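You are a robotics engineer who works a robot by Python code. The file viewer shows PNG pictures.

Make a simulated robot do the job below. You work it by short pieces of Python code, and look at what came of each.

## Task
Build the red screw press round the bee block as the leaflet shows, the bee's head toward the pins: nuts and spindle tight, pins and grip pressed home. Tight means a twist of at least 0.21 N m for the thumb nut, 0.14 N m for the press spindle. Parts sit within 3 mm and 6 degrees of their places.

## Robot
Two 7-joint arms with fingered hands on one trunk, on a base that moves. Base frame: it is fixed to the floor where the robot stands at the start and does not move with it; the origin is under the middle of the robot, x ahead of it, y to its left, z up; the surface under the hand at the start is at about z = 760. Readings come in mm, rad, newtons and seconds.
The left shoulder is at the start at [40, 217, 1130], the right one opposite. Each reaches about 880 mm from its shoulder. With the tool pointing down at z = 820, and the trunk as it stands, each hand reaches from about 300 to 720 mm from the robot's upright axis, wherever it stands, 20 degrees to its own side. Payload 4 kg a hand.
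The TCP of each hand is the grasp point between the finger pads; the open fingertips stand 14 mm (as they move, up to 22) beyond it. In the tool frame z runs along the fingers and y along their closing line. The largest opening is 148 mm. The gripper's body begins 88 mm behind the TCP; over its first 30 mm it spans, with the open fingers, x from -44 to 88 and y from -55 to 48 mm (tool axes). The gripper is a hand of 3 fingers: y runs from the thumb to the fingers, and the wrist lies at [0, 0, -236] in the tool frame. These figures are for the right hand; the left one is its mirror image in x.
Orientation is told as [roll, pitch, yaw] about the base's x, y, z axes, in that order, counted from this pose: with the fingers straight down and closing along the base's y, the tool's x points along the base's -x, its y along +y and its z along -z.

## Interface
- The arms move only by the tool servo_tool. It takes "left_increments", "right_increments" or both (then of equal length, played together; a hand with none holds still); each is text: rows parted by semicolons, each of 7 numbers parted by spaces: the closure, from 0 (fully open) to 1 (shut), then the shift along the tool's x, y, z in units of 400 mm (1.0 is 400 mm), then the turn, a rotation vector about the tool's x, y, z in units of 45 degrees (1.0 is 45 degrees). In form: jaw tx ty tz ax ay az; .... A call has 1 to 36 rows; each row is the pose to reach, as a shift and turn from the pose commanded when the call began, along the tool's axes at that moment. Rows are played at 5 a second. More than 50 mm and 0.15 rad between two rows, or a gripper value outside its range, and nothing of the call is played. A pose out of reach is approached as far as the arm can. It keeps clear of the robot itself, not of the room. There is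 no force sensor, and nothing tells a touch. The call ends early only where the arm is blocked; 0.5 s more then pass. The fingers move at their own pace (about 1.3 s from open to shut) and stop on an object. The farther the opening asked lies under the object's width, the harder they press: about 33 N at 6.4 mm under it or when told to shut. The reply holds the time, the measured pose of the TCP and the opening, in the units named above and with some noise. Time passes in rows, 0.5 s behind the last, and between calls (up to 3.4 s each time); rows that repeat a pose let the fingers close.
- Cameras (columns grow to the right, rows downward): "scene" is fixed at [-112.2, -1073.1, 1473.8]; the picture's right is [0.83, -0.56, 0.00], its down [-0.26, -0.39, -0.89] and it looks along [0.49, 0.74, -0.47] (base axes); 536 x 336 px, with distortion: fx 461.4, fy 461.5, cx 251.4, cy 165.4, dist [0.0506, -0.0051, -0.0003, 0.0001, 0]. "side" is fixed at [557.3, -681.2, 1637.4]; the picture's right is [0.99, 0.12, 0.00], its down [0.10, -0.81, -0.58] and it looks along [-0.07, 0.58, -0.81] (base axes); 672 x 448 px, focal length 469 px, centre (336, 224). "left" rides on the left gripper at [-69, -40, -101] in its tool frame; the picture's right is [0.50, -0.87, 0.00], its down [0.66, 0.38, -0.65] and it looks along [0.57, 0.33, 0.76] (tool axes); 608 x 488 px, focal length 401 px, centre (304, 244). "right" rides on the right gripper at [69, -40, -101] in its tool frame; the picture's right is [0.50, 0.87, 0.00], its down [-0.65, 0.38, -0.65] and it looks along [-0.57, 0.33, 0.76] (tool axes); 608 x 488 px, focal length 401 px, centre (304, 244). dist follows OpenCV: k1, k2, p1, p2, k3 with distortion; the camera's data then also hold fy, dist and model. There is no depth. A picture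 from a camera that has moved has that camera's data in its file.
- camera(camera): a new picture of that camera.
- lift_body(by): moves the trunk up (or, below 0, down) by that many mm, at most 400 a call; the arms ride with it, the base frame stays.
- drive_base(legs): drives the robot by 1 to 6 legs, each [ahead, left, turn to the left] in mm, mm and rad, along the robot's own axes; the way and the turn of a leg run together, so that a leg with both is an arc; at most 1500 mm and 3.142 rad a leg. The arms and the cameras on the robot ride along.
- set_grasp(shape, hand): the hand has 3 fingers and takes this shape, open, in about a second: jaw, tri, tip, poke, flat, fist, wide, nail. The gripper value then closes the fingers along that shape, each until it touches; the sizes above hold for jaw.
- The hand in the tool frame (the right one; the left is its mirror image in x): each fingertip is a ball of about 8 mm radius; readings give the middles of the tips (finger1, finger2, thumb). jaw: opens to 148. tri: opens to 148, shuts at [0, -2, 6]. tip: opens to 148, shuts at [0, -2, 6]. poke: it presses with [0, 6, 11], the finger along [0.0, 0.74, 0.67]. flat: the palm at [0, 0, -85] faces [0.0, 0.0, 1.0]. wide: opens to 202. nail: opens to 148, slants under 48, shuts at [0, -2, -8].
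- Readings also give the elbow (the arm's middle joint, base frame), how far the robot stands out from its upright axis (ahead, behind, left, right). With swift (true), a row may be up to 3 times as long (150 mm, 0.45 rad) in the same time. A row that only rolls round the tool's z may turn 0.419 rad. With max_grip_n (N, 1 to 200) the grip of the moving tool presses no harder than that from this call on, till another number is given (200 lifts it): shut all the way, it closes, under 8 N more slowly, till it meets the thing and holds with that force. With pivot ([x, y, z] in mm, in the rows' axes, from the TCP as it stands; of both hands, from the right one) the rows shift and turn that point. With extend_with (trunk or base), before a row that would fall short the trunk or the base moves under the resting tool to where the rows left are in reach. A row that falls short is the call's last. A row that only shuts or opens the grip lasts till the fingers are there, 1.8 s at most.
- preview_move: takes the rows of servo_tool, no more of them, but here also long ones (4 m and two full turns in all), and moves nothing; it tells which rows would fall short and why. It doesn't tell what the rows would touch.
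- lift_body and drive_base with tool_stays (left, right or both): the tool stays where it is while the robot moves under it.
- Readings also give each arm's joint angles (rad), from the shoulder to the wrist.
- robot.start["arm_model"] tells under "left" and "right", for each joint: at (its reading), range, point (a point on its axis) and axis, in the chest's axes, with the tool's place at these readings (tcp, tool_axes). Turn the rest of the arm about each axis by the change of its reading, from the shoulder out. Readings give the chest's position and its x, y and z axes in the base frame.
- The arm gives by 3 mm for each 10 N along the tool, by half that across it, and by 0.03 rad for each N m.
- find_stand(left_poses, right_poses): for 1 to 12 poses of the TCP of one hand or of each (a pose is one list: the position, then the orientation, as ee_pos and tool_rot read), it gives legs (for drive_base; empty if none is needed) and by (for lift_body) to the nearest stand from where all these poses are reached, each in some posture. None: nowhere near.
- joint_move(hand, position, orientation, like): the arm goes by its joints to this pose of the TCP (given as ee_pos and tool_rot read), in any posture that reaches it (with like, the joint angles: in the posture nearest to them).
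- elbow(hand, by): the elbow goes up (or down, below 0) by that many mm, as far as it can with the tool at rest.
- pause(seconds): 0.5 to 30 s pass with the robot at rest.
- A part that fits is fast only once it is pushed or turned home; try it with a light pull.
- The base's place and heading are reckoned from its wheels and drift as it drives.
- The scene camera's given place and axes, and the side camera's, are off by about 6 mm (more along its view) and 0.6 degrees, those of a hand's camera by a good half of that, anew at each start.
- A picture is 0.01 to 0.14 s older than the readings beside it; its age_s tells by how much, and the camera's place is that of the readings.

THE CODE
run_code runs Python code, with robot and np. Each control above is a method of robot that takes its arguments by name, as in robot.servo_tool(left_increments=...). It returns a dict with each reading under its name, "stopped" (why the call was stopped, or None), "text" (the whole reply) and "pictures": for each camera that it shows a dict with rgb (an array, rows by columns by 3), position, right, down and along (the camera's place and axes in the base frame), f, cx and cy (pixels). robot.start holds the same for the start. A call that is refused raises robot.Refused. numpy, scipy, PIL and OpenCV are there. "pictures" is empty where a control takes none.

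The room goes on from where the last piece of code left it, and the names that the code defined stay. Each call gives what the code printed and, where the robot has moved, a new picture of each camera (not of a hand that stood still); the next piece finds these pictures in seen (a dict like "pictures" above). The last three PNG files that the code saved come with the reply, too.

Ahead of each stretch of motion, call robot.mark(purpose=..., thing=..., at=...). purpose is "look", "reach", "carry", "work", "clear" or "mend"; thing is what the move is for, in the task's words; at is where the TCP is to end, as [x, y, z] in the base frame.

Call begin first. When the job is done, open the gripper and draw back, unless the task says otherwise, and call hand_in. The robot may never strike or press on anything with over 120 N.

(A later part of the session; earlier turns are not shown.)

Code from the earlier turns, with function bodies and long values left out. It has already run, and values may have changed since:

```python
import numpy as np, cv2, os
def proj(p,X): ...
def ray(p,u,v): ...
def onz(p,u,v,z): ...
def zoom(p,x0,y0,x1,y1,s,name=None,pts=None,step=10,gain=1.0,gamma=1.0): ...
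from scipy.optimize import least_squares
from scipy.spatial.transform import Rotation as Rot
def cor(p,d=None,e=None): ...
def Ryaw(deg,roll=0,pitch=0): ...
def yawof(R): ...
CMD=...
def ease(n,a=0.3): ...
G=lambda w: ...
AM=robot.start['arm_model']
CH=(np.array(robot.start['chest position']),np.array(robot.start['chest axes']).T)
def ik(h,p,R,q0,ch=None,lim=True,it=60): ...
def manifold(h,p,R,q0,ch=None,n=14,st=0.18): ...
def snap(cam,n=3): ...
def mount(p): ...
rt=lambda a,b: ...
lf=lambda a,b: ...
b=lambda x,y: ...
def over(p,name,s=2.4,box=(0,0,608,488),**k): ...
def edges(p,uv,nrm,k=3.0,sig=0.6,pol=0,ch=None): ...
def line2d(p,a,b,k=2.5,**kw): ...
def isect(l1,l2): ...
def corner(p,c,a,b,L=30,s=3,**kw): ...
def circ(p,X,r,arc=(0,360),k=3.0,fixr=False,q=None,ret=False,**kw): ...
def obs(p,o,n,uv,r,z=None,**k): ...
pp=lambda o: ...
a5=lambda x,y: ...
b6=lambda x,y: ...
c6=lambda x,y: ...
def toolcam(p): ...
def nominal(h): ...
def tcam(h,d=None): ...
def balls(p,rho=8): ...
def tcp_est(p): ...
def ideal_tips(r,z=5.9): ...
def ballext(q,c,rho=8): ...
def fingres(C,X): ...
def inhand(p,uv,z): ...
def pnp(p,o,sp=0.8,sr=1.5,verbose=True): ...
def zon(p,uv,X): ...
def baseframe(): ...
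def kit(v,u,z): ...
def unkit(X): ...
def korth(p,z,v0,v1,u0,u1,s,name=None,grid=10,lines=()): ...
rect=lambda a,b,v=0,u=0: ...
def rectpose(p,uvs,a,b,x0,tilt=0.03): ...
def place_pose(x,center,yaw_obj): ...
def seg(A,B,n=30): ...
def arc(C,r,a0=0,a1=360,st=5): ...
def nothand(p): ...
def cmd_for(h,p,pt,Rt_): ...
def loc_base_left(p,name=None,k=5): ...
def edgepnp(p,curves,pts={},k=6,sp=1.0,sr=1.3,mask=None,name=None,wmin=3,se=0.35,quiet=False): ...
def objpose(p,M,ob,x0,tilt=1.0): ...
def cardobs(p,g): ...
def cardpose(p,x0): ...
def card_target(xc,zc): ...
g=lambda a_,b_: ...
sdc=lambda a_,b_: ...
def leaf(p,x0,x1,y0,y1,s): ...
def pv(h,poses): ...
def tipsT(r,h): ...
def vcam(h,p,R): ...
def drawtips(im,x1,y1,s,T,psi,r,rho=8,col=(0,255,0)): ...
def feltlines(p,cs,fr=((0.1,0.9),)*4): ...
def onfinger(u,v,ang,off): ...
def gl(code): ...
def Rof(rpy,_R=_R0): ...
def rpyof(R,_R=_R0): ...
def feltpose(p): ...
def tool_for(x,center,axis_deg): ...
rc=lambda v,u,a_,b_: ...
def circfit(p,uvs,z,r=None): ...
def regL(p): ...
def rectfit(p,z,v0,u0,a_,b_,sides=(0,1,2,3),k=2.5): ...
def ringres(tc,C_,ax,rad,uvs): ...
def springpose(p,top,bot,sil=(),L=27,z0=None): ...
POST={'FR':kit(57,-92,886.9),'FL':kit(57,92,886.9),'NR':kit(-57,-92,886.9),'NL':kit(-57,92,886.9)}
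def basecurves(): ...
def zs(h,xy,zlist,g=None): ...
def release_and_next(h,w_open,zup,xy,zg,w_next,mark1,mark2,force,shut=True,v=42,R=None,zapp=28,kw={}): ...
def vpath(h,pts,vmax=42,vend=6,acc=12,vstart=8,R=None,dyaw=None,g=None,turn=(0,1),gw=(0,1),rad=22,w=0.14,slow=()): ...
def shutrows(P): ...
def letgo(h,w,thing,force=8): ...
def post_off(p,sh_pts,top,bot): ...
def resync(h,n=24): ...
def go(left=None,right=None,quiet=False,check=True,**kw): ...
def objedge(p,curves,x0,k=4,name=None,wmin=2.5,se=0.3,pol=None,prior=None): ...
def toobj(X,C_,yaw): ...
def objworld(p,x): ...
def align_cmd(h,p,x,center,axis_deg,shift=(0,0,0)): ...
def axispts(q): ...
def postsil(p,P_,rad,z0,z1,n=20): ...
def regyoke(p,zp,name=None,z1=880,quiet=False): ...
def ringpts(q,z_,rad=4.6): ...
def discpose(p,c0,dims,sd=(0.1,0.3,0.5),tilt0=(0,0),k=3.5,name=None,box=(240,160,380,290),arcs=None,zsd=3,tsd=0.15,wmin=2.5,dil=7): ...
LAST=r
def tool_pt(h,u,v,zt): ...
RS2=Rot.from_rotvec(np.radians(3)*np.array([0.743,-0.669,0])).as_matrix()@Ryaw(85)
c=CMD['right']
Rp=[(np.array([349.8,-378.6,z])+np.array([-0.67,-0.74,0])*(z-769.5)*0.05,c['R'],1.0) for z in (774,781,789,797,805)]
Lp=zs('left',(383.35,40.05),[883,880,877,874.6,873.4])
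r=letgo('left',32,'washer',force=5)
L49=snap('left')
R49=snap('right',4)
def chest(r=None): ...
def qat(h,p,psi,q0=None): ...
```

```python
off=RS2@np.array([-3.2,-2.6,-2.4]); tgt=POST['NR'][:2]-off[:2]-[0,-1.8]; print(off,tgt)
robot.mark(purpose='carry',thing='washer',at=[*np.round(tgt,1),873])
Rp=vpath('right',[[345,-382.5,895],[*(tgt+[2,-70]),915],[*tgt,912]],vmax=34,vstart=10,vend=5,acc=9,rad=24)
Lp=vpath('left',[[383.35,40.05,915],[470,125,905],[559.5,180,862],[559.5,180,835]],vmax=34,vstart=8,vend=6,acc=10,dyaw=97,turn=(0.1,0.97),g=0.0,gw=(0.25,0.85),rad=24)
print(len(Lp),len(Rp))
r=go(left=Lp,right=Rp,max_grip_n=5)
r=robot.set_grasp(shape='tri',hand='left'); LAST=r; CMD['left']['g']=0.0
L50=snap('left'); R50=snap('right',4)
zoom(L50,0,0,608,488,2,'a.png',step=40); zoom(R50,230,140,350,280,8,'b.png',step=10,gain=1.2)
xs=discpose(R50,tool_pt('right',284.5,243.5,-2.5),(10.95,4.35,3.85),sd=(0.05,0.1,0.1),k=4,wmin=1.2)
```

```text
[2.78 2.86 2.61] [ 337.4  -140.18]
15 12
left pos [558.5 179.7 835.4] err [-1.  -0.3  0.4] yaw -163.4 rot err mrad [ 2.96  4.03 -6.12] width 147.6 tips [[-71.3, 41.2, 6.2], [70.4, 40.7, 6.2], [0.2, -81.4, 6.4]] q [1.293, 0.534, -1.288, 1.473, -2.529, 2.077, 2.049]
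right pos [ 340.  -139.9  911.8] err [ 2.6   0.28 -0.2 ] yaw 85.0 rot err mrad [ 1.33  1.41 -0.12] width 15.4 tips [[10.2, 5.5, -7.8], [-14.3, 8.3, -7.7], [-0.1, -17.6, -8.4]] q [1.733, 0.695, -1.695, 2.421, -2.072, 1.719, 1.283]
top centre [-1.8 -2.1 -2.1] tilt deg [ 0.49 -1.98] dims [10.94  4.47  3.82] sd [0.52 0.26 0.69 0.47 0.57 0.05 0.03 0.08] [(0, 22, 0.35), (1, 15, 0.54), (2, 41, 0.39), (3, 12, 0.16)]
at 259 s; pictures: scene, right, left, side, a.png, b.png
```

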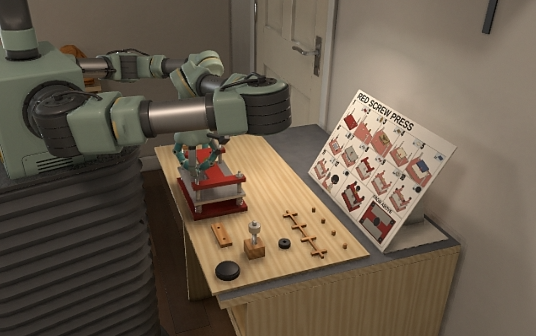

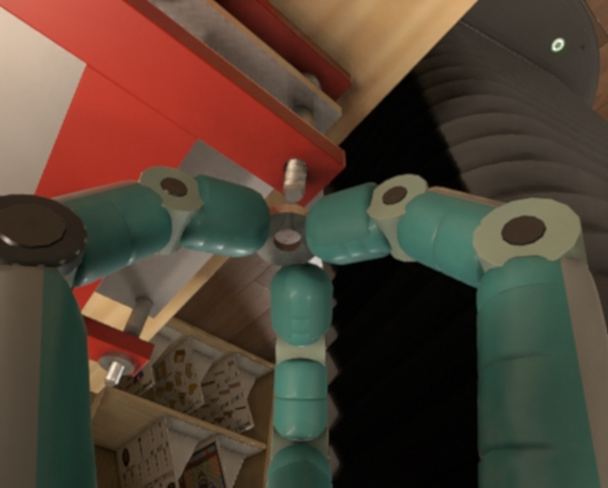

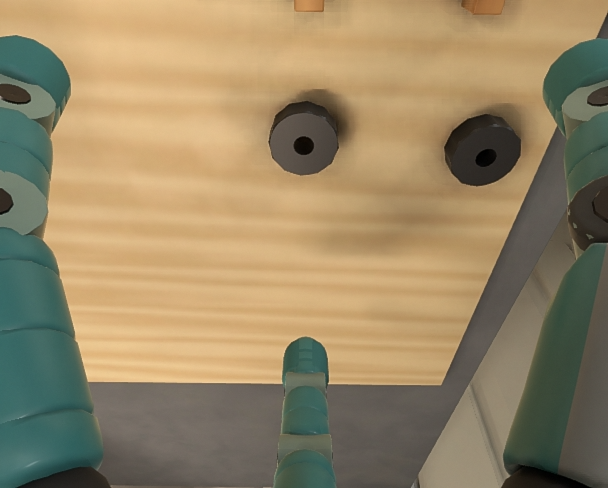

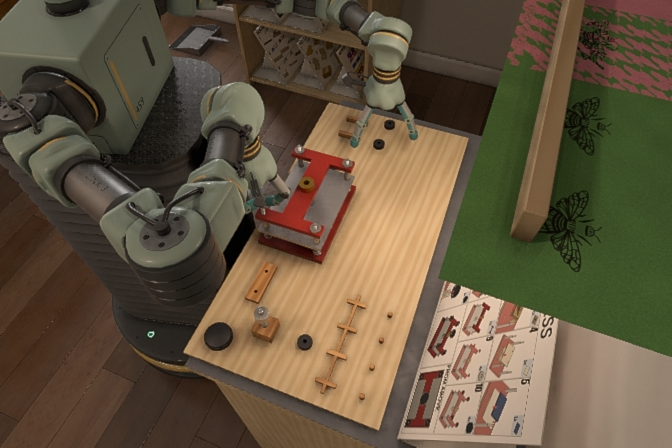

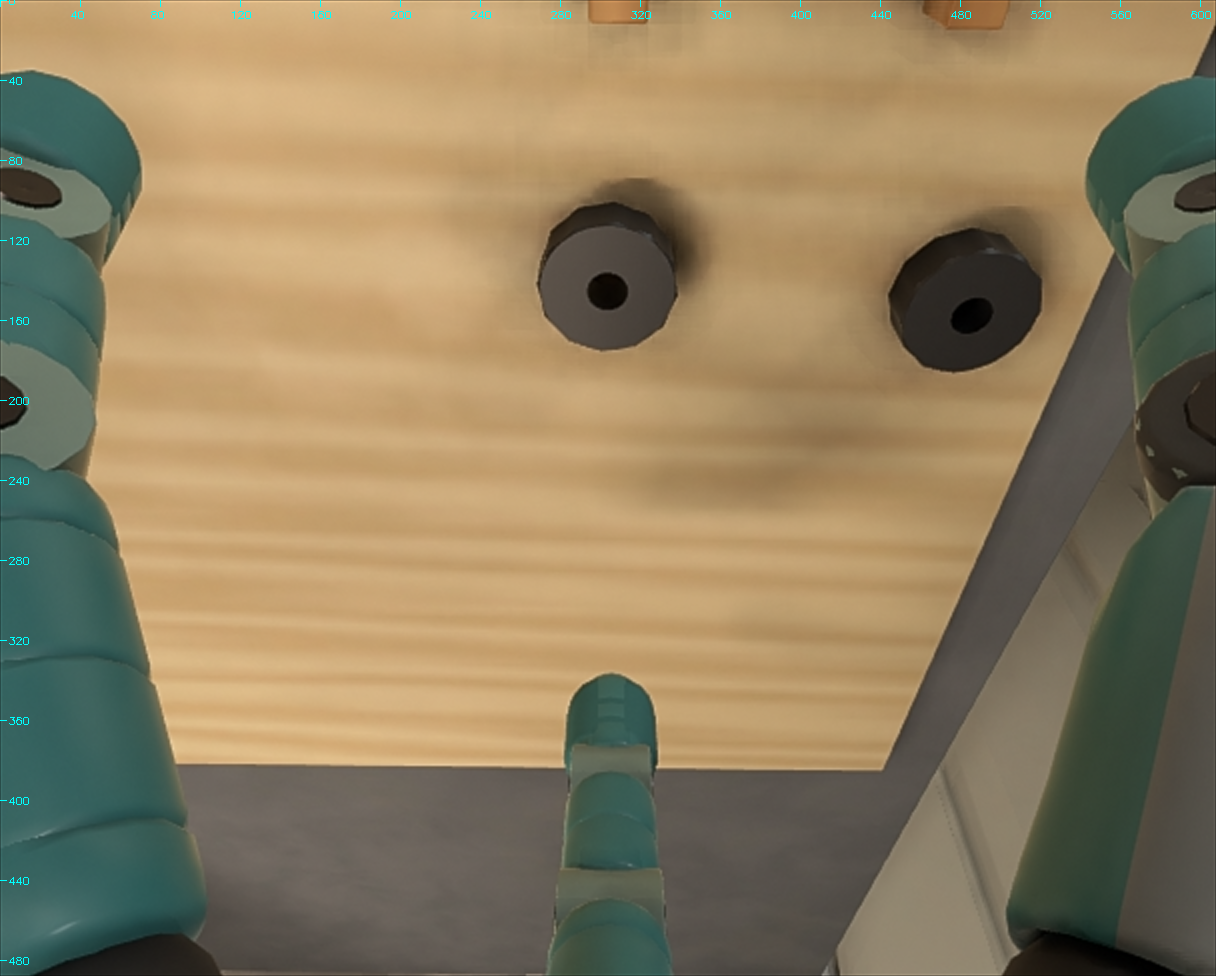

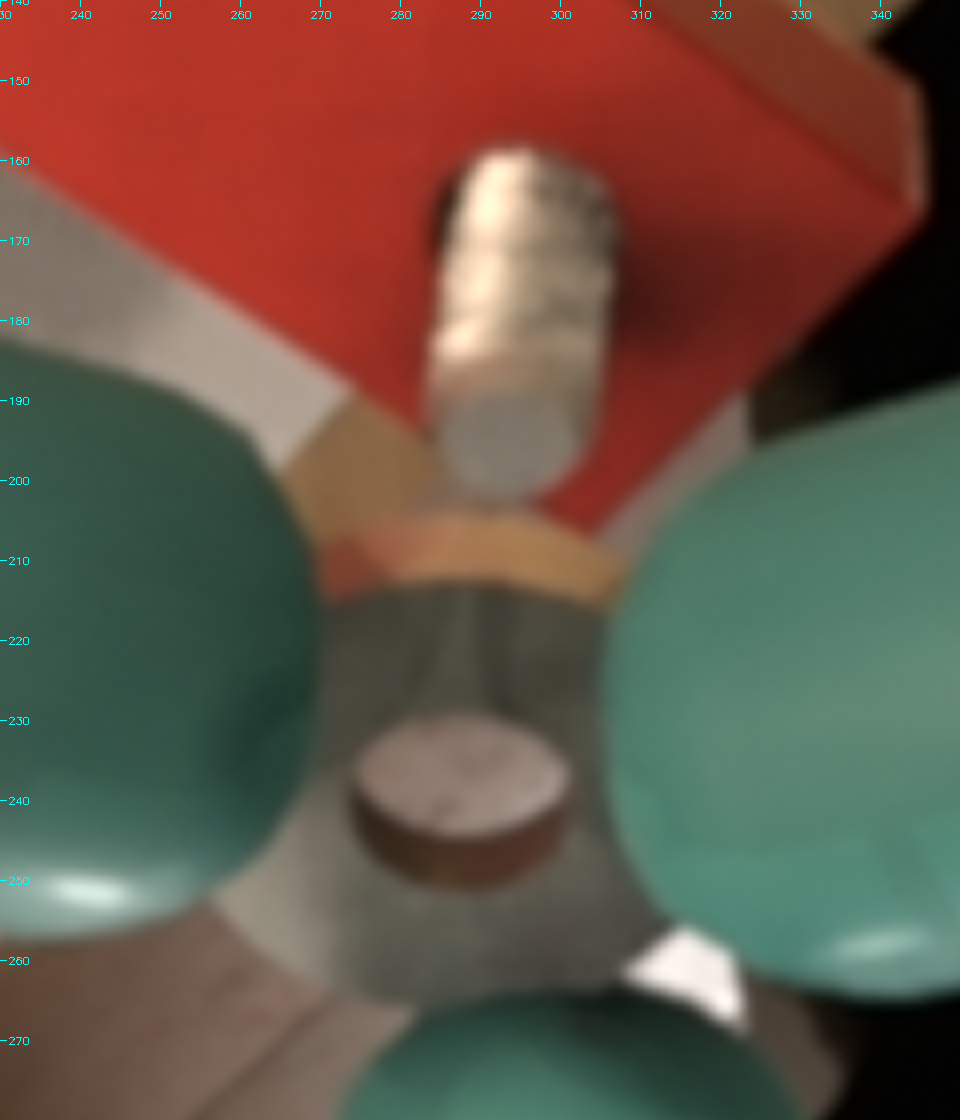

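```python
xs=discpose(R50,tool_pt('right',287.8,240.3,-2.5),(10.95,4.35,3.85),sd=(0.05,0.1,0.1),k=2.5,wmin=1.2,name='a.png',box=(235,180,345,290),zsd=0.7)
def place_cmd(h,p,x,post_uv,ztip,th,zc=None):
    """command that brings the held ring (top centre x[:3], tilt x[3:5]) level and over the post seen at post_uv; returns xy, R and the TCP height at which its underside meets ztip"""
    c=p['cmd']; R=c['R']; tc=tcam(h); d=R@ray(tc,*post_uv); o=R@tc['position']; zc=c['p'][2] if zc is None else zc
    P=o+d*((ztip-zc)-o[2])/d[2]
    n=Rot.from_rotvec([x[3],x[4],0]).apply([0,0,1]); nw=R@n; ax=np.cross(nw,[0,0,-1]); Rn=Rot.from_rotvec(ax).as_matrix()@R
    b=Rn@(x[:3]+n*th); print('post rel',P,'tilt in the room',np.degrees(np.linalg.norm(ax)),'bottom rel',b)
    return c['p'][:2]+P[:2]-b[:2],Rn,ztip-b[2]
xy,Rn,zb=place_cmd('right',R50,xs,(293.2,195.7),887.2,3.85); print(xy,Rn[:,2],zb)
q=cor(L50); print(tcp_est(L50)[0], onz(q,303.8,145.3,780.8),onz(q,486,157.5,780.8))
zoom(L50,260,90,350,185,10,'b.png',step=10,gain=1.5,gamma=0.8)
```

```text
top centre [-1.55 -2.23 -2.41] tilt deg [ 0.4  -1.81] dims [10.94  4.46  3.8 ] sd [0.38 0.19 0.5  0.46 0.49 0.05 0.03 0.07] [(0, 21, 0.39), (1, 15, 0.37), (2, 41, 0.38), (3, 12, 0.16)]
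post rel [  1.48   3.29 -24.8 ] tilt in the room 4.742657602980395 bottom rel [ 2.38  1.43 -1.5 ]
[ 336.5  -138.31] [-0.01 -0.03 -1.  ] 888.7024153484215
[559.16 179.92 834.42] [559.37 179.   780.8 ] [582.42 253.92 780.8 ]
at 259 s; pictures: a.png, b.png
```

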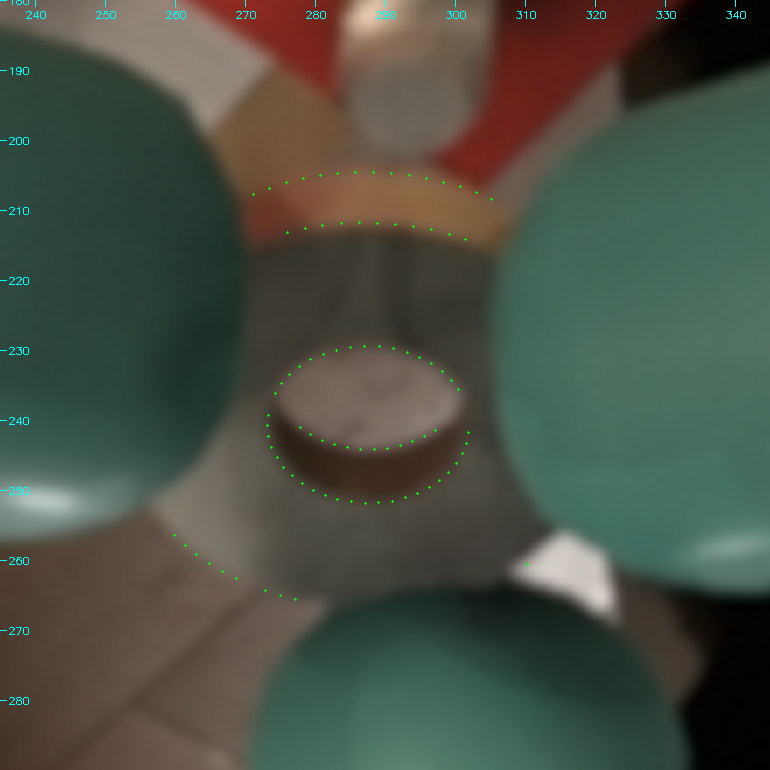

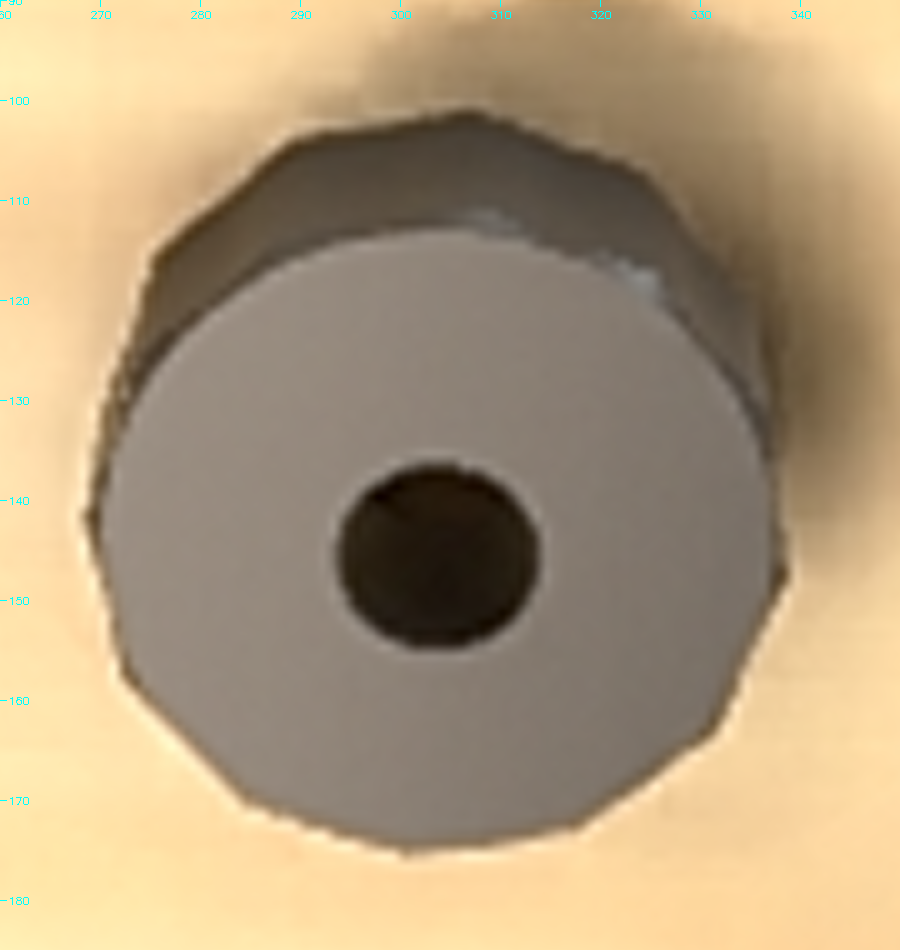

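```python
robot.mark(purpose='reach',thing='thumb nut',at=[560.2,179,783.3])
Rp=vpath('right',[[*xy,902],[*xy,890.2]],vmax=5,vstart=4,vend=2,acc=3,R=Rn,turn=(0,0.55),rad=4)
Lp=vpath('left',[[560.2,179,820],[560.2,179,783.3]],vmax=9,vstart=4,vend=3,acc=4,dyaw=9.4,turn=(0,0.6),g=G(42),gw=(0,0.5),rad=8)
print(len(Lp),len(Rp))
r=go(left=Lp,right=Rp,max_grip_n=5)
L51=snap('left'); R51=snap('right',4)
zoom(L51,200,120,420,320,5,'a.png',step=20,gain=1.3); zoom(R51,240,175,340,275,10,'b.png',step=10,gain=1.3)
print(tipsT(r,'left'))
```

```text
7 5
left pos [559.9 178.1 785.1] err [-0.3 -0.9  1.8] yaw -154.0 rot err mrad [-4.02  1.37 -7.17] width 54.2 tips [[-27.9, 15.7, 6.4], [27.0, 15.8, 6.2], [-0.3, -39.9, 6.0]] q [1.22, 0.517, -1.323, 1.419, -2.508, 1.934, 2.258]
right pos [ 336.3 -138.2  890. ] err [-0.2   0.11 -0.2 ] yaw 85.0 rot err mrad [-5.39  1.54 -0.03] width 15.4 tips [[10.2, 5.5, -7.8], [-13.7, 9.6, -7.9], [-0.1, -17.6, -8.4]] q [1.703, 0.623, -1.752, 2.375, -2.1, 1.751, 1.29]
(array([32. , 31.3, 39.9]), array([151.,  30., -90.]), array([6.4, 6.2, 6. ]))
at 262 s; pictures: scene, right, left, side, a.png, b.png
```

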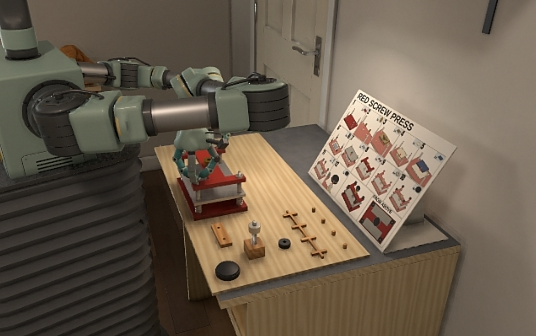

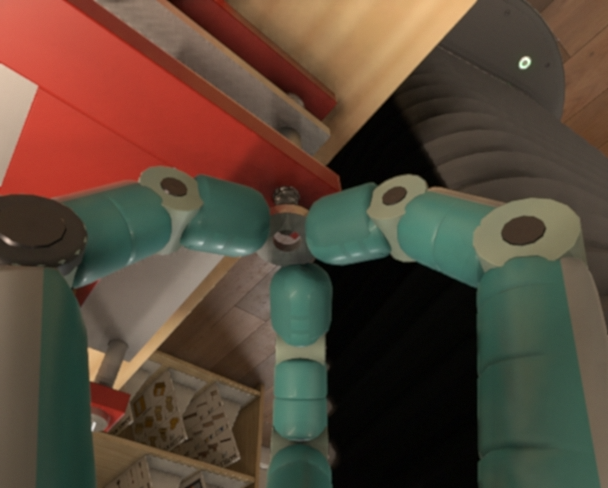

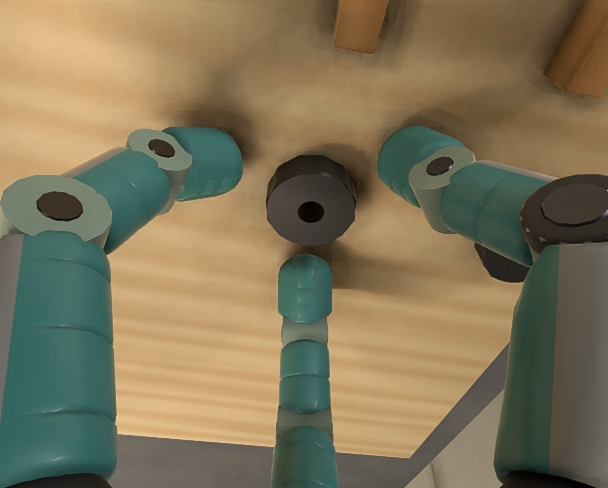

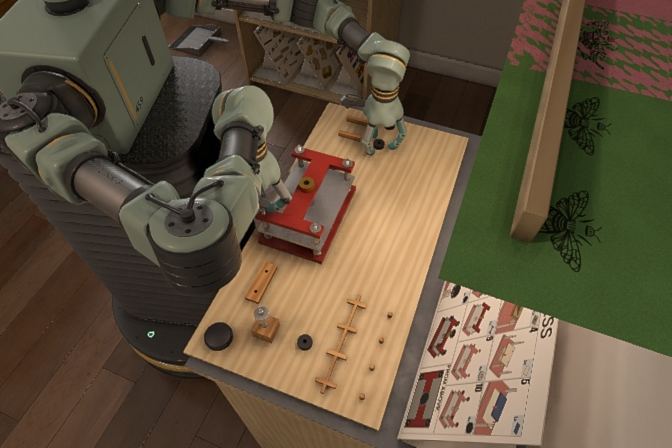

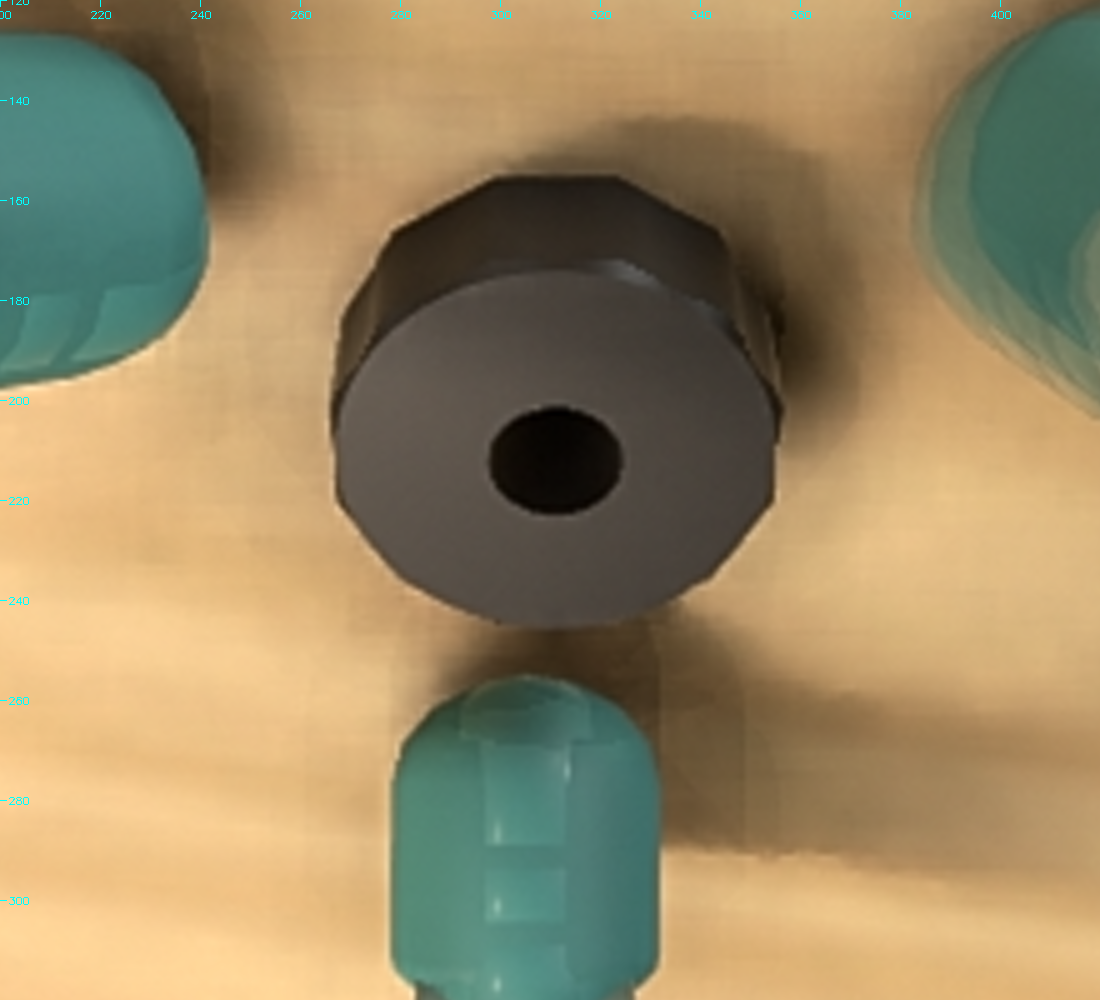

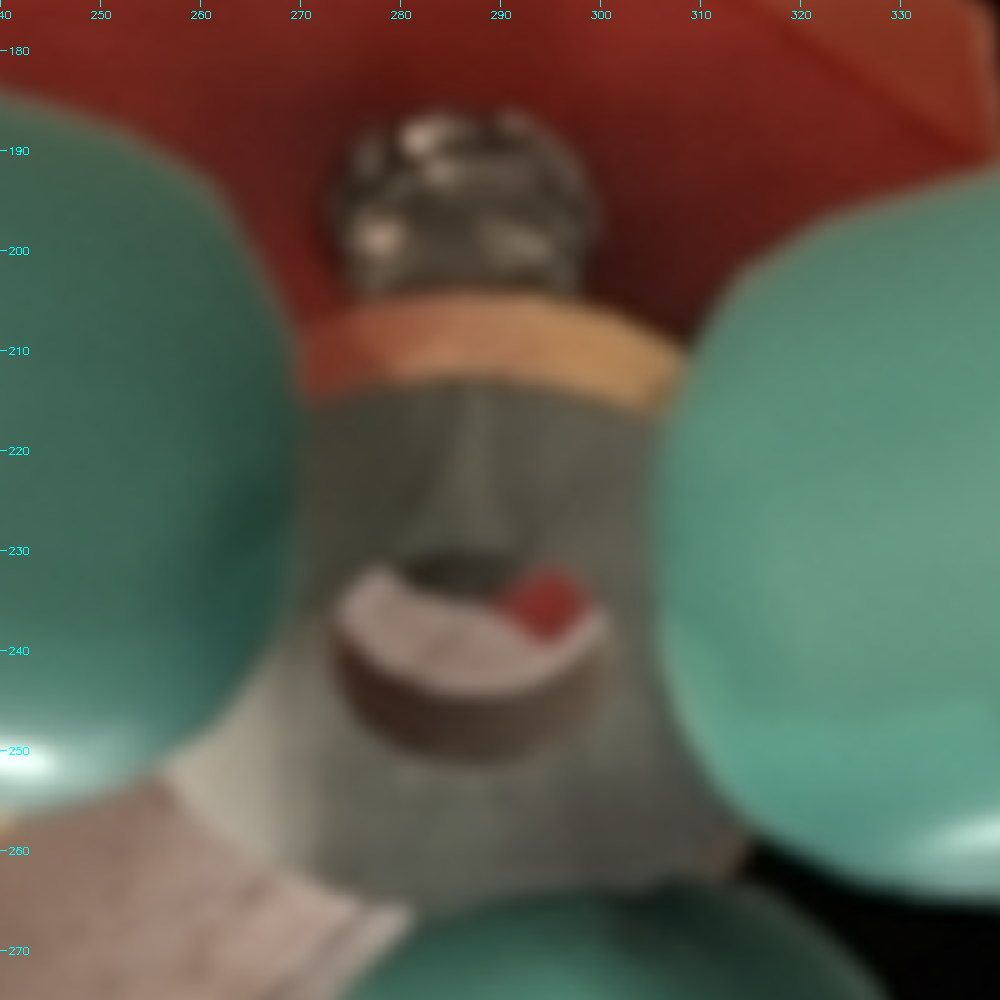

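```python
def nutmodel(x,ph):
    th=np.radians(ph+np.arange(12)*30); V=np.c_[np.cos(th),np.sin(th),0*th]
    return V
def nutpose(p,c0,ph0,dims=(15.0,4.3,12.0),sd=(0.05,0.1,0.2),tilt0=(0,0),k=4,name=None,box=(240,130,380,270),zsd=3,tsd=0.1,wmin=1.5,dil=7,quiet=False,ch=0.6):
    """12-sided nut in the tool frame: top centre, tilt, phase of a corner, (corner radius, hole radius, height)"""
    tc=tcam(p['cam']); a0=np.arctan2(*(tc['position'][:2]-np.array(c0)[:2])[::-1])
    def geom(x):
        R_,ri,H=x[6:9]; A=[];B=[]
        for kf in range(12):
            t0=x[5]+kf*np.pi/6; t1=t0+np.pi/6; tm=np.radians(ph0)+kf*np.pi/6+np.pi/12; cs=np.cos(tm-a0)
            if abs(cs)<0.25: continue
            s=np.linspace(0.15,0.85,6)[:,None]; P0=np.array([np.cos(t0),np.sin(t0),0])*R_; P1=np.array([np.cos(t1),np.sin(t1),0])*R_
            z=np.array([0,0,H-0.15 if cs>0 else 0.15]); A.append(P0+s*(P1-P0)+z); B.append(np.tile(P1-P0,(6,1))/7.76)
        n1=sum(len(a) for a in A); c_=arc([0,0,0],ri,0,360,10); A.append(c_[0]); B.append(c_[1])
        Rm=Rot.from_rotvec([x[3],x[4],0]); return Rm.apply(np.vstack(A))+x[:3],Rm.apply(np.vstack(B)),n1
    x0=np.r_[c0,tilt0,np.radians(ph0),dims]; x=x0.copy(); S=np.r_[5,5,zsd,tsd,tsd,0.3,sd]
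    im=np.asarray(p['rgb']); teal=cv2.dilate(((im[...,1]>im[...,0]+5)&(im[...,1]>18)).astype(np.uint8),np.ones((dil,dil)))
    for it,kk in enumerate((k,k*0.7,2,1.6)):
        X,T,n1=geom(x); uv=proj(tc,X); t_=proj(tc,X+T*0.01)-uv; t_/=np.linalg.norm(t_,axis=1)[:,None]; N=np.c_[t_[:,1],-t_[:,0]]
        E_,w=edges(p,uv,N,kk); m=(w>wmin)&(teal[np.clip(uv[:,1].astype(int),0,487),np.clip(uv[:,0].astype(int),0,607)]==0)
        for j in range(4):
            r0=((proj(tc,geom(x)[0])-E_)*N).sum(1)[m]; rw=1/np.sqrt(1+(r0/(2.0 if it==0 else 0.5))**2)
            s_=least_squares(lambda y:np.r_[((proj(tc,geom(y)[0])-E_)*N).sum(1)[m]*rw/0.4,(y-x0)/S],x); x=s_.x
    res=((proj(tc,geom(x)[0])-E_)*N).sum(1); cov=np.linalg.inv(s_.jac.T@s_.jac)
    if not quiet: print('top centre',x[:3],'tilt',np.degrees(x[3:5]),'phase',round(np.degrees(x[5])%30,1),'dims',x[6:],'sd',np.sqrt(np.diag(cov))[:6]*[1,1,1,57,57,57],'n',m[:n1].sum(),m[n1:].sum(),'res',np.median(np.abs(res[m])).round(2))
    if name: zoom(p,*box,7,name,proj(tc,geom(x)[0])[m],step=10,gain=1.4,gamma=0.8)
    return np.r_[x,np.mean(np.minimum(np.abs(res[m]),1))]
xa=nutpose(L50,tool_pt('left',303.8,145.3,54.4),5,sd=(0.5,0.3,1),zsd=0.3,tsd=0.005,name='a.png',box=(250,85,360,190))
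xb=nutpose(L51,tool_pt('left',311,212,3.5),15,dims=xa[6:9],tsd=0.005,name='b.png')
```

```text
top centre [ 0.69  1.49 54.41] tilt [ 0.02 -0.09] phase 4.9 dims [14.78  4.29 11.76] sd [0.14 0.08 0.3  0.25 0.24 0.79] n 59 36 res 0.08
top centre [-0.16 -1.98  3.96] tilt [0.01 0.05] phase 14.5 dims [14.77  4.32 11.87] sd [0.26 0.14 0.4  0.22 0.21 0.69] n 57 36 res 0.11
at 262 s; pictures: a.png, b.png
```

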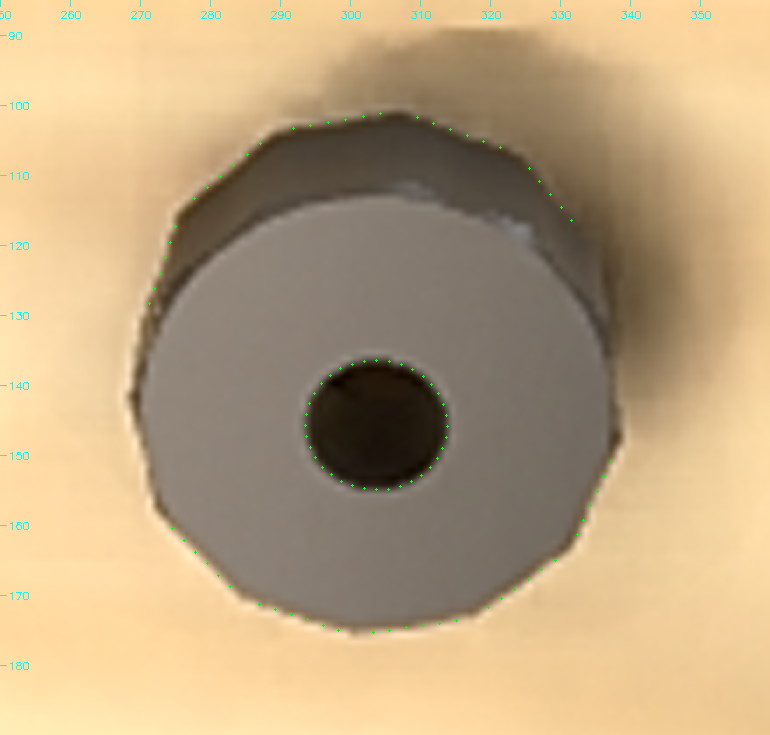

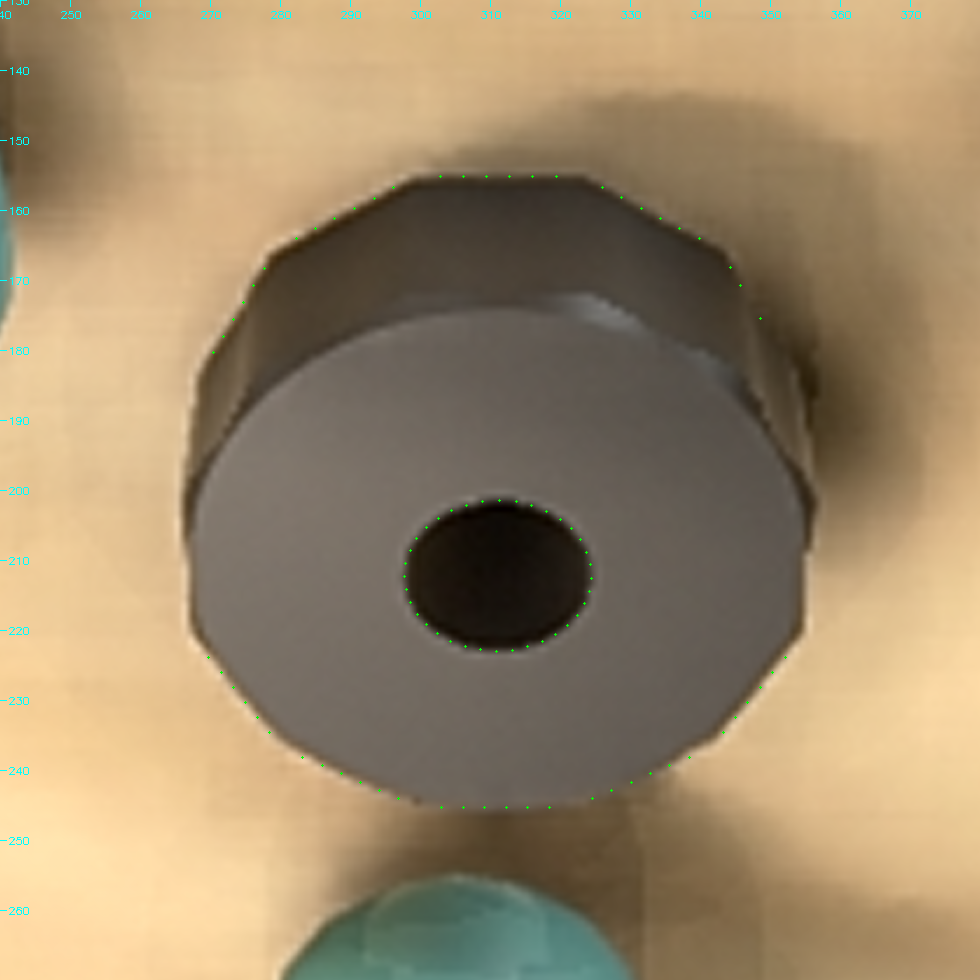

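```python
robot.mark(purpose='carry',thing='washer',at=[337.2,-139.8,873.4])
r=go(right=zs('right',(337.2,-139.8),[889.9,889.3]),max_grip_n=5)
robot.mark(purpose='reach',thing='thumb nut',at=[559.2,180.7,782])
r=go(left=shutrows(zs('left',(559.2,180.7),[782.1])),max_grip_n=12)
L52=snap('left'); R52=snap('right',4)
zoom(R52,240,175,340,275,10,'b.png',step=10,gain=1.3)
NUT=(14.78,4.3,11.85)
xb=nutpose(L52,[0,0,2.7],15,dims=NUT,name='a.png'); print(tipsT(r,'left'))
```

```text
right pos [ 336.3 -140.1  889.9] err [-0.9 -0.3  0.6] yaw 85.0 rot err mrad [-5.39  1.54 -0.03] width 15.4 tips [[10.2, 5.5, -7.8], [-13.7, 9.6, -7.9], [-0.1, -17.6, -8.4]] q [1.703, 0.628, -1.754, 2.377, -2.101, 1.749, 1.286]
left pos [559.5 181.3 784.8] err [0.3 0.6 2.7] yaw -154.0 rot err mrad [-2.22  2.25 -7.17] width 28.9 tips [[-18.9, 11.8, 5.9], [19.0, 10.5, 5.2], [-0.1, -21.0, 5.9]] q [1.22, 0.522, -1.325, 1.422, -2.51, 1.936, 2.258]
top centre [0.53 0.72 3.81] tilt [0.23 0.54] phase 15.5 dims [14.77  4.31 11.94] sd [0.28 0.16 0.43 0.43 0.5  0.85] n 36 36 res 0.11
(array([22.3, 21.7, 21. ]), array([148.,  29., -90.]), array([5.9, 5.2, 5.9]))
at 264 s; pictures: scene, left, side, b.png, a.png
```

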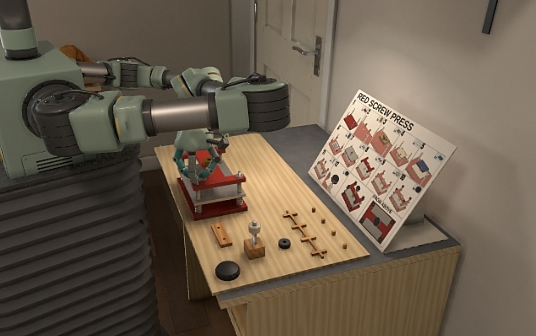

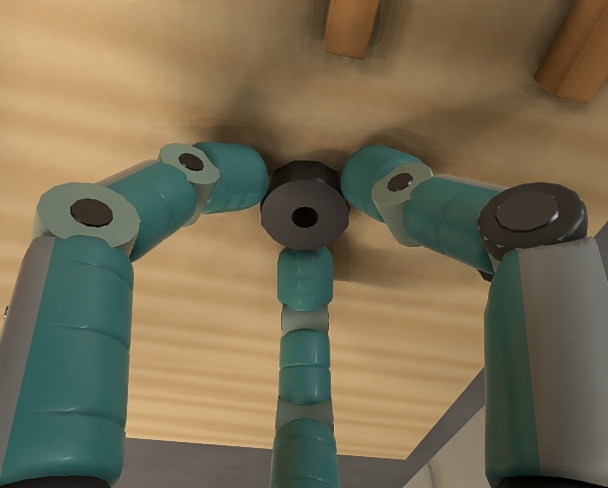

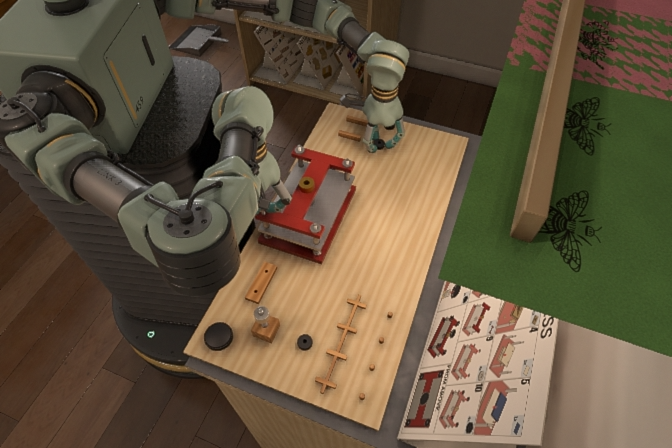

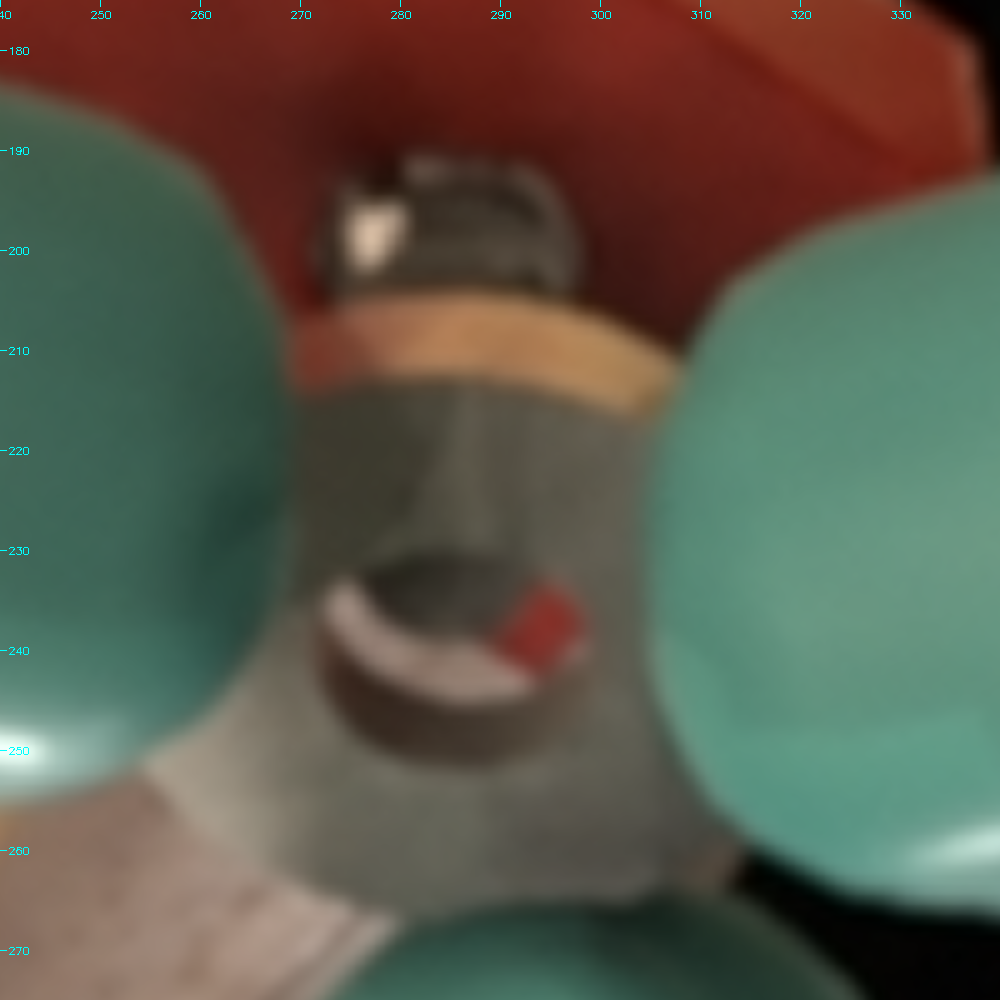

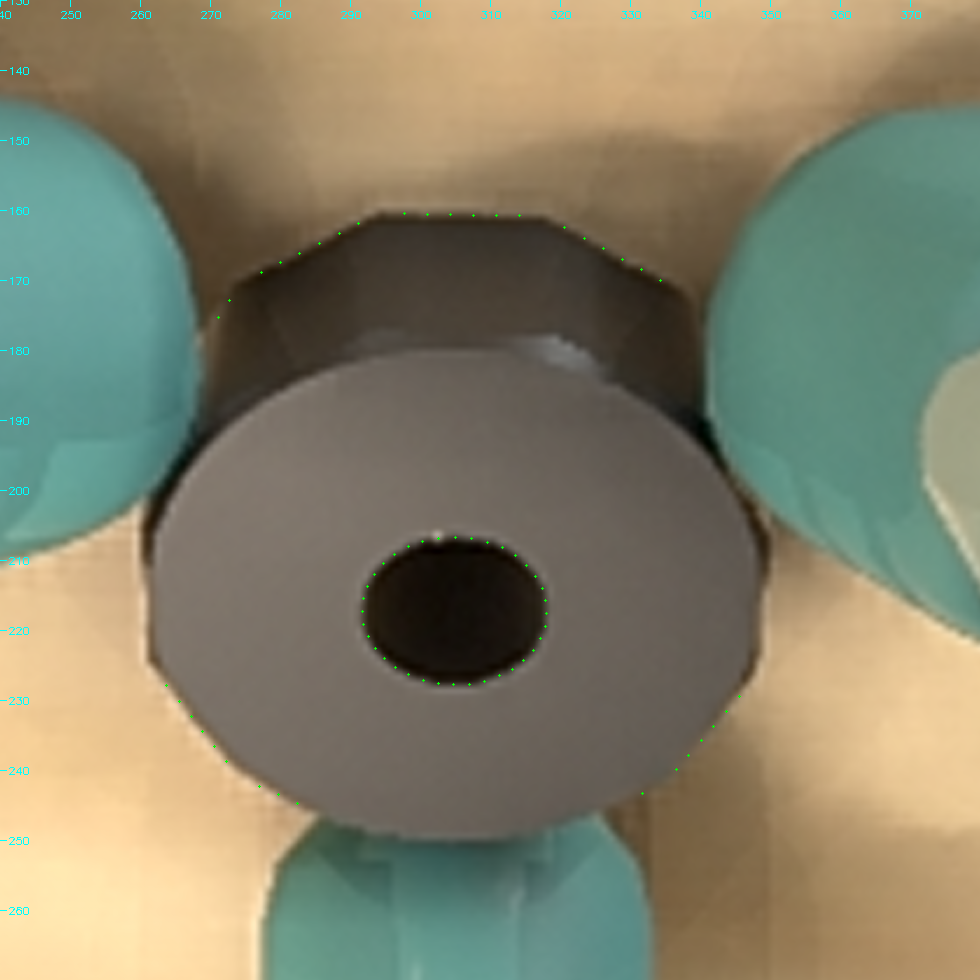

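```python
robot.mark(purpose='carry',thing='washer',at=[337.6,-140,873.4])
r=go(right=zs('right',(337.6,-140.0),[888.4,887.4,886.4]),left=zs('left',(559.2,180.7),[788,796,805]))
L53=snap('left'); R53=snap('right',4)
zoom(R53,240,175,340,275,10,'b.png',step=10,gain=1.3)
xb=nutpose(L53,xb[:3],15,dims=NUT,name='a.png'); print(tipsT(r,'left'))
```

```text
left pos [560.6 181.1 805.8] err [1.4 0.4 0.8] yaw -154.0 rot err mrad [-2.22  2.25 -7.17] width 28.0 tips [[-17.5, 10.6, 5.3], [17.5, 9.8, 5.2], [-0.1, -20.4, 5.3]] q [1.26, 0.531, -1.326, 1.449, -2.496, 1.974, 2.255]
right pos [ 339.2 -139.6  886.2] err [ 1.6  0.4 -0.2] yaw 85.0 rot err mrad [-5.39  1.54 -0.03] width 15.9 tips [[10.2, 5.5, -7.8], [-14.7, 8.7, -7.5], [-0.1, -17.6, -8.4]] q [1.696, 0.628, -1.759, 2.374, -2.11, 1.745, 1.285]
top centre [0.09 0.44 3.05] tilt [-0.33 -0.01] phase 16.6 dims [14.78  4.33 11.9 ] sd [0.29 0.17 0.43 0.46 0.59 0.92] n 31 36 res 0.1
(array([20.5, 20.1, 20.4]), array([149.,  29., -90.]), array([5.3, 5.2, 5.3]))
at 265 s; pictures: scene, right, left, side, b.png, a.png
```

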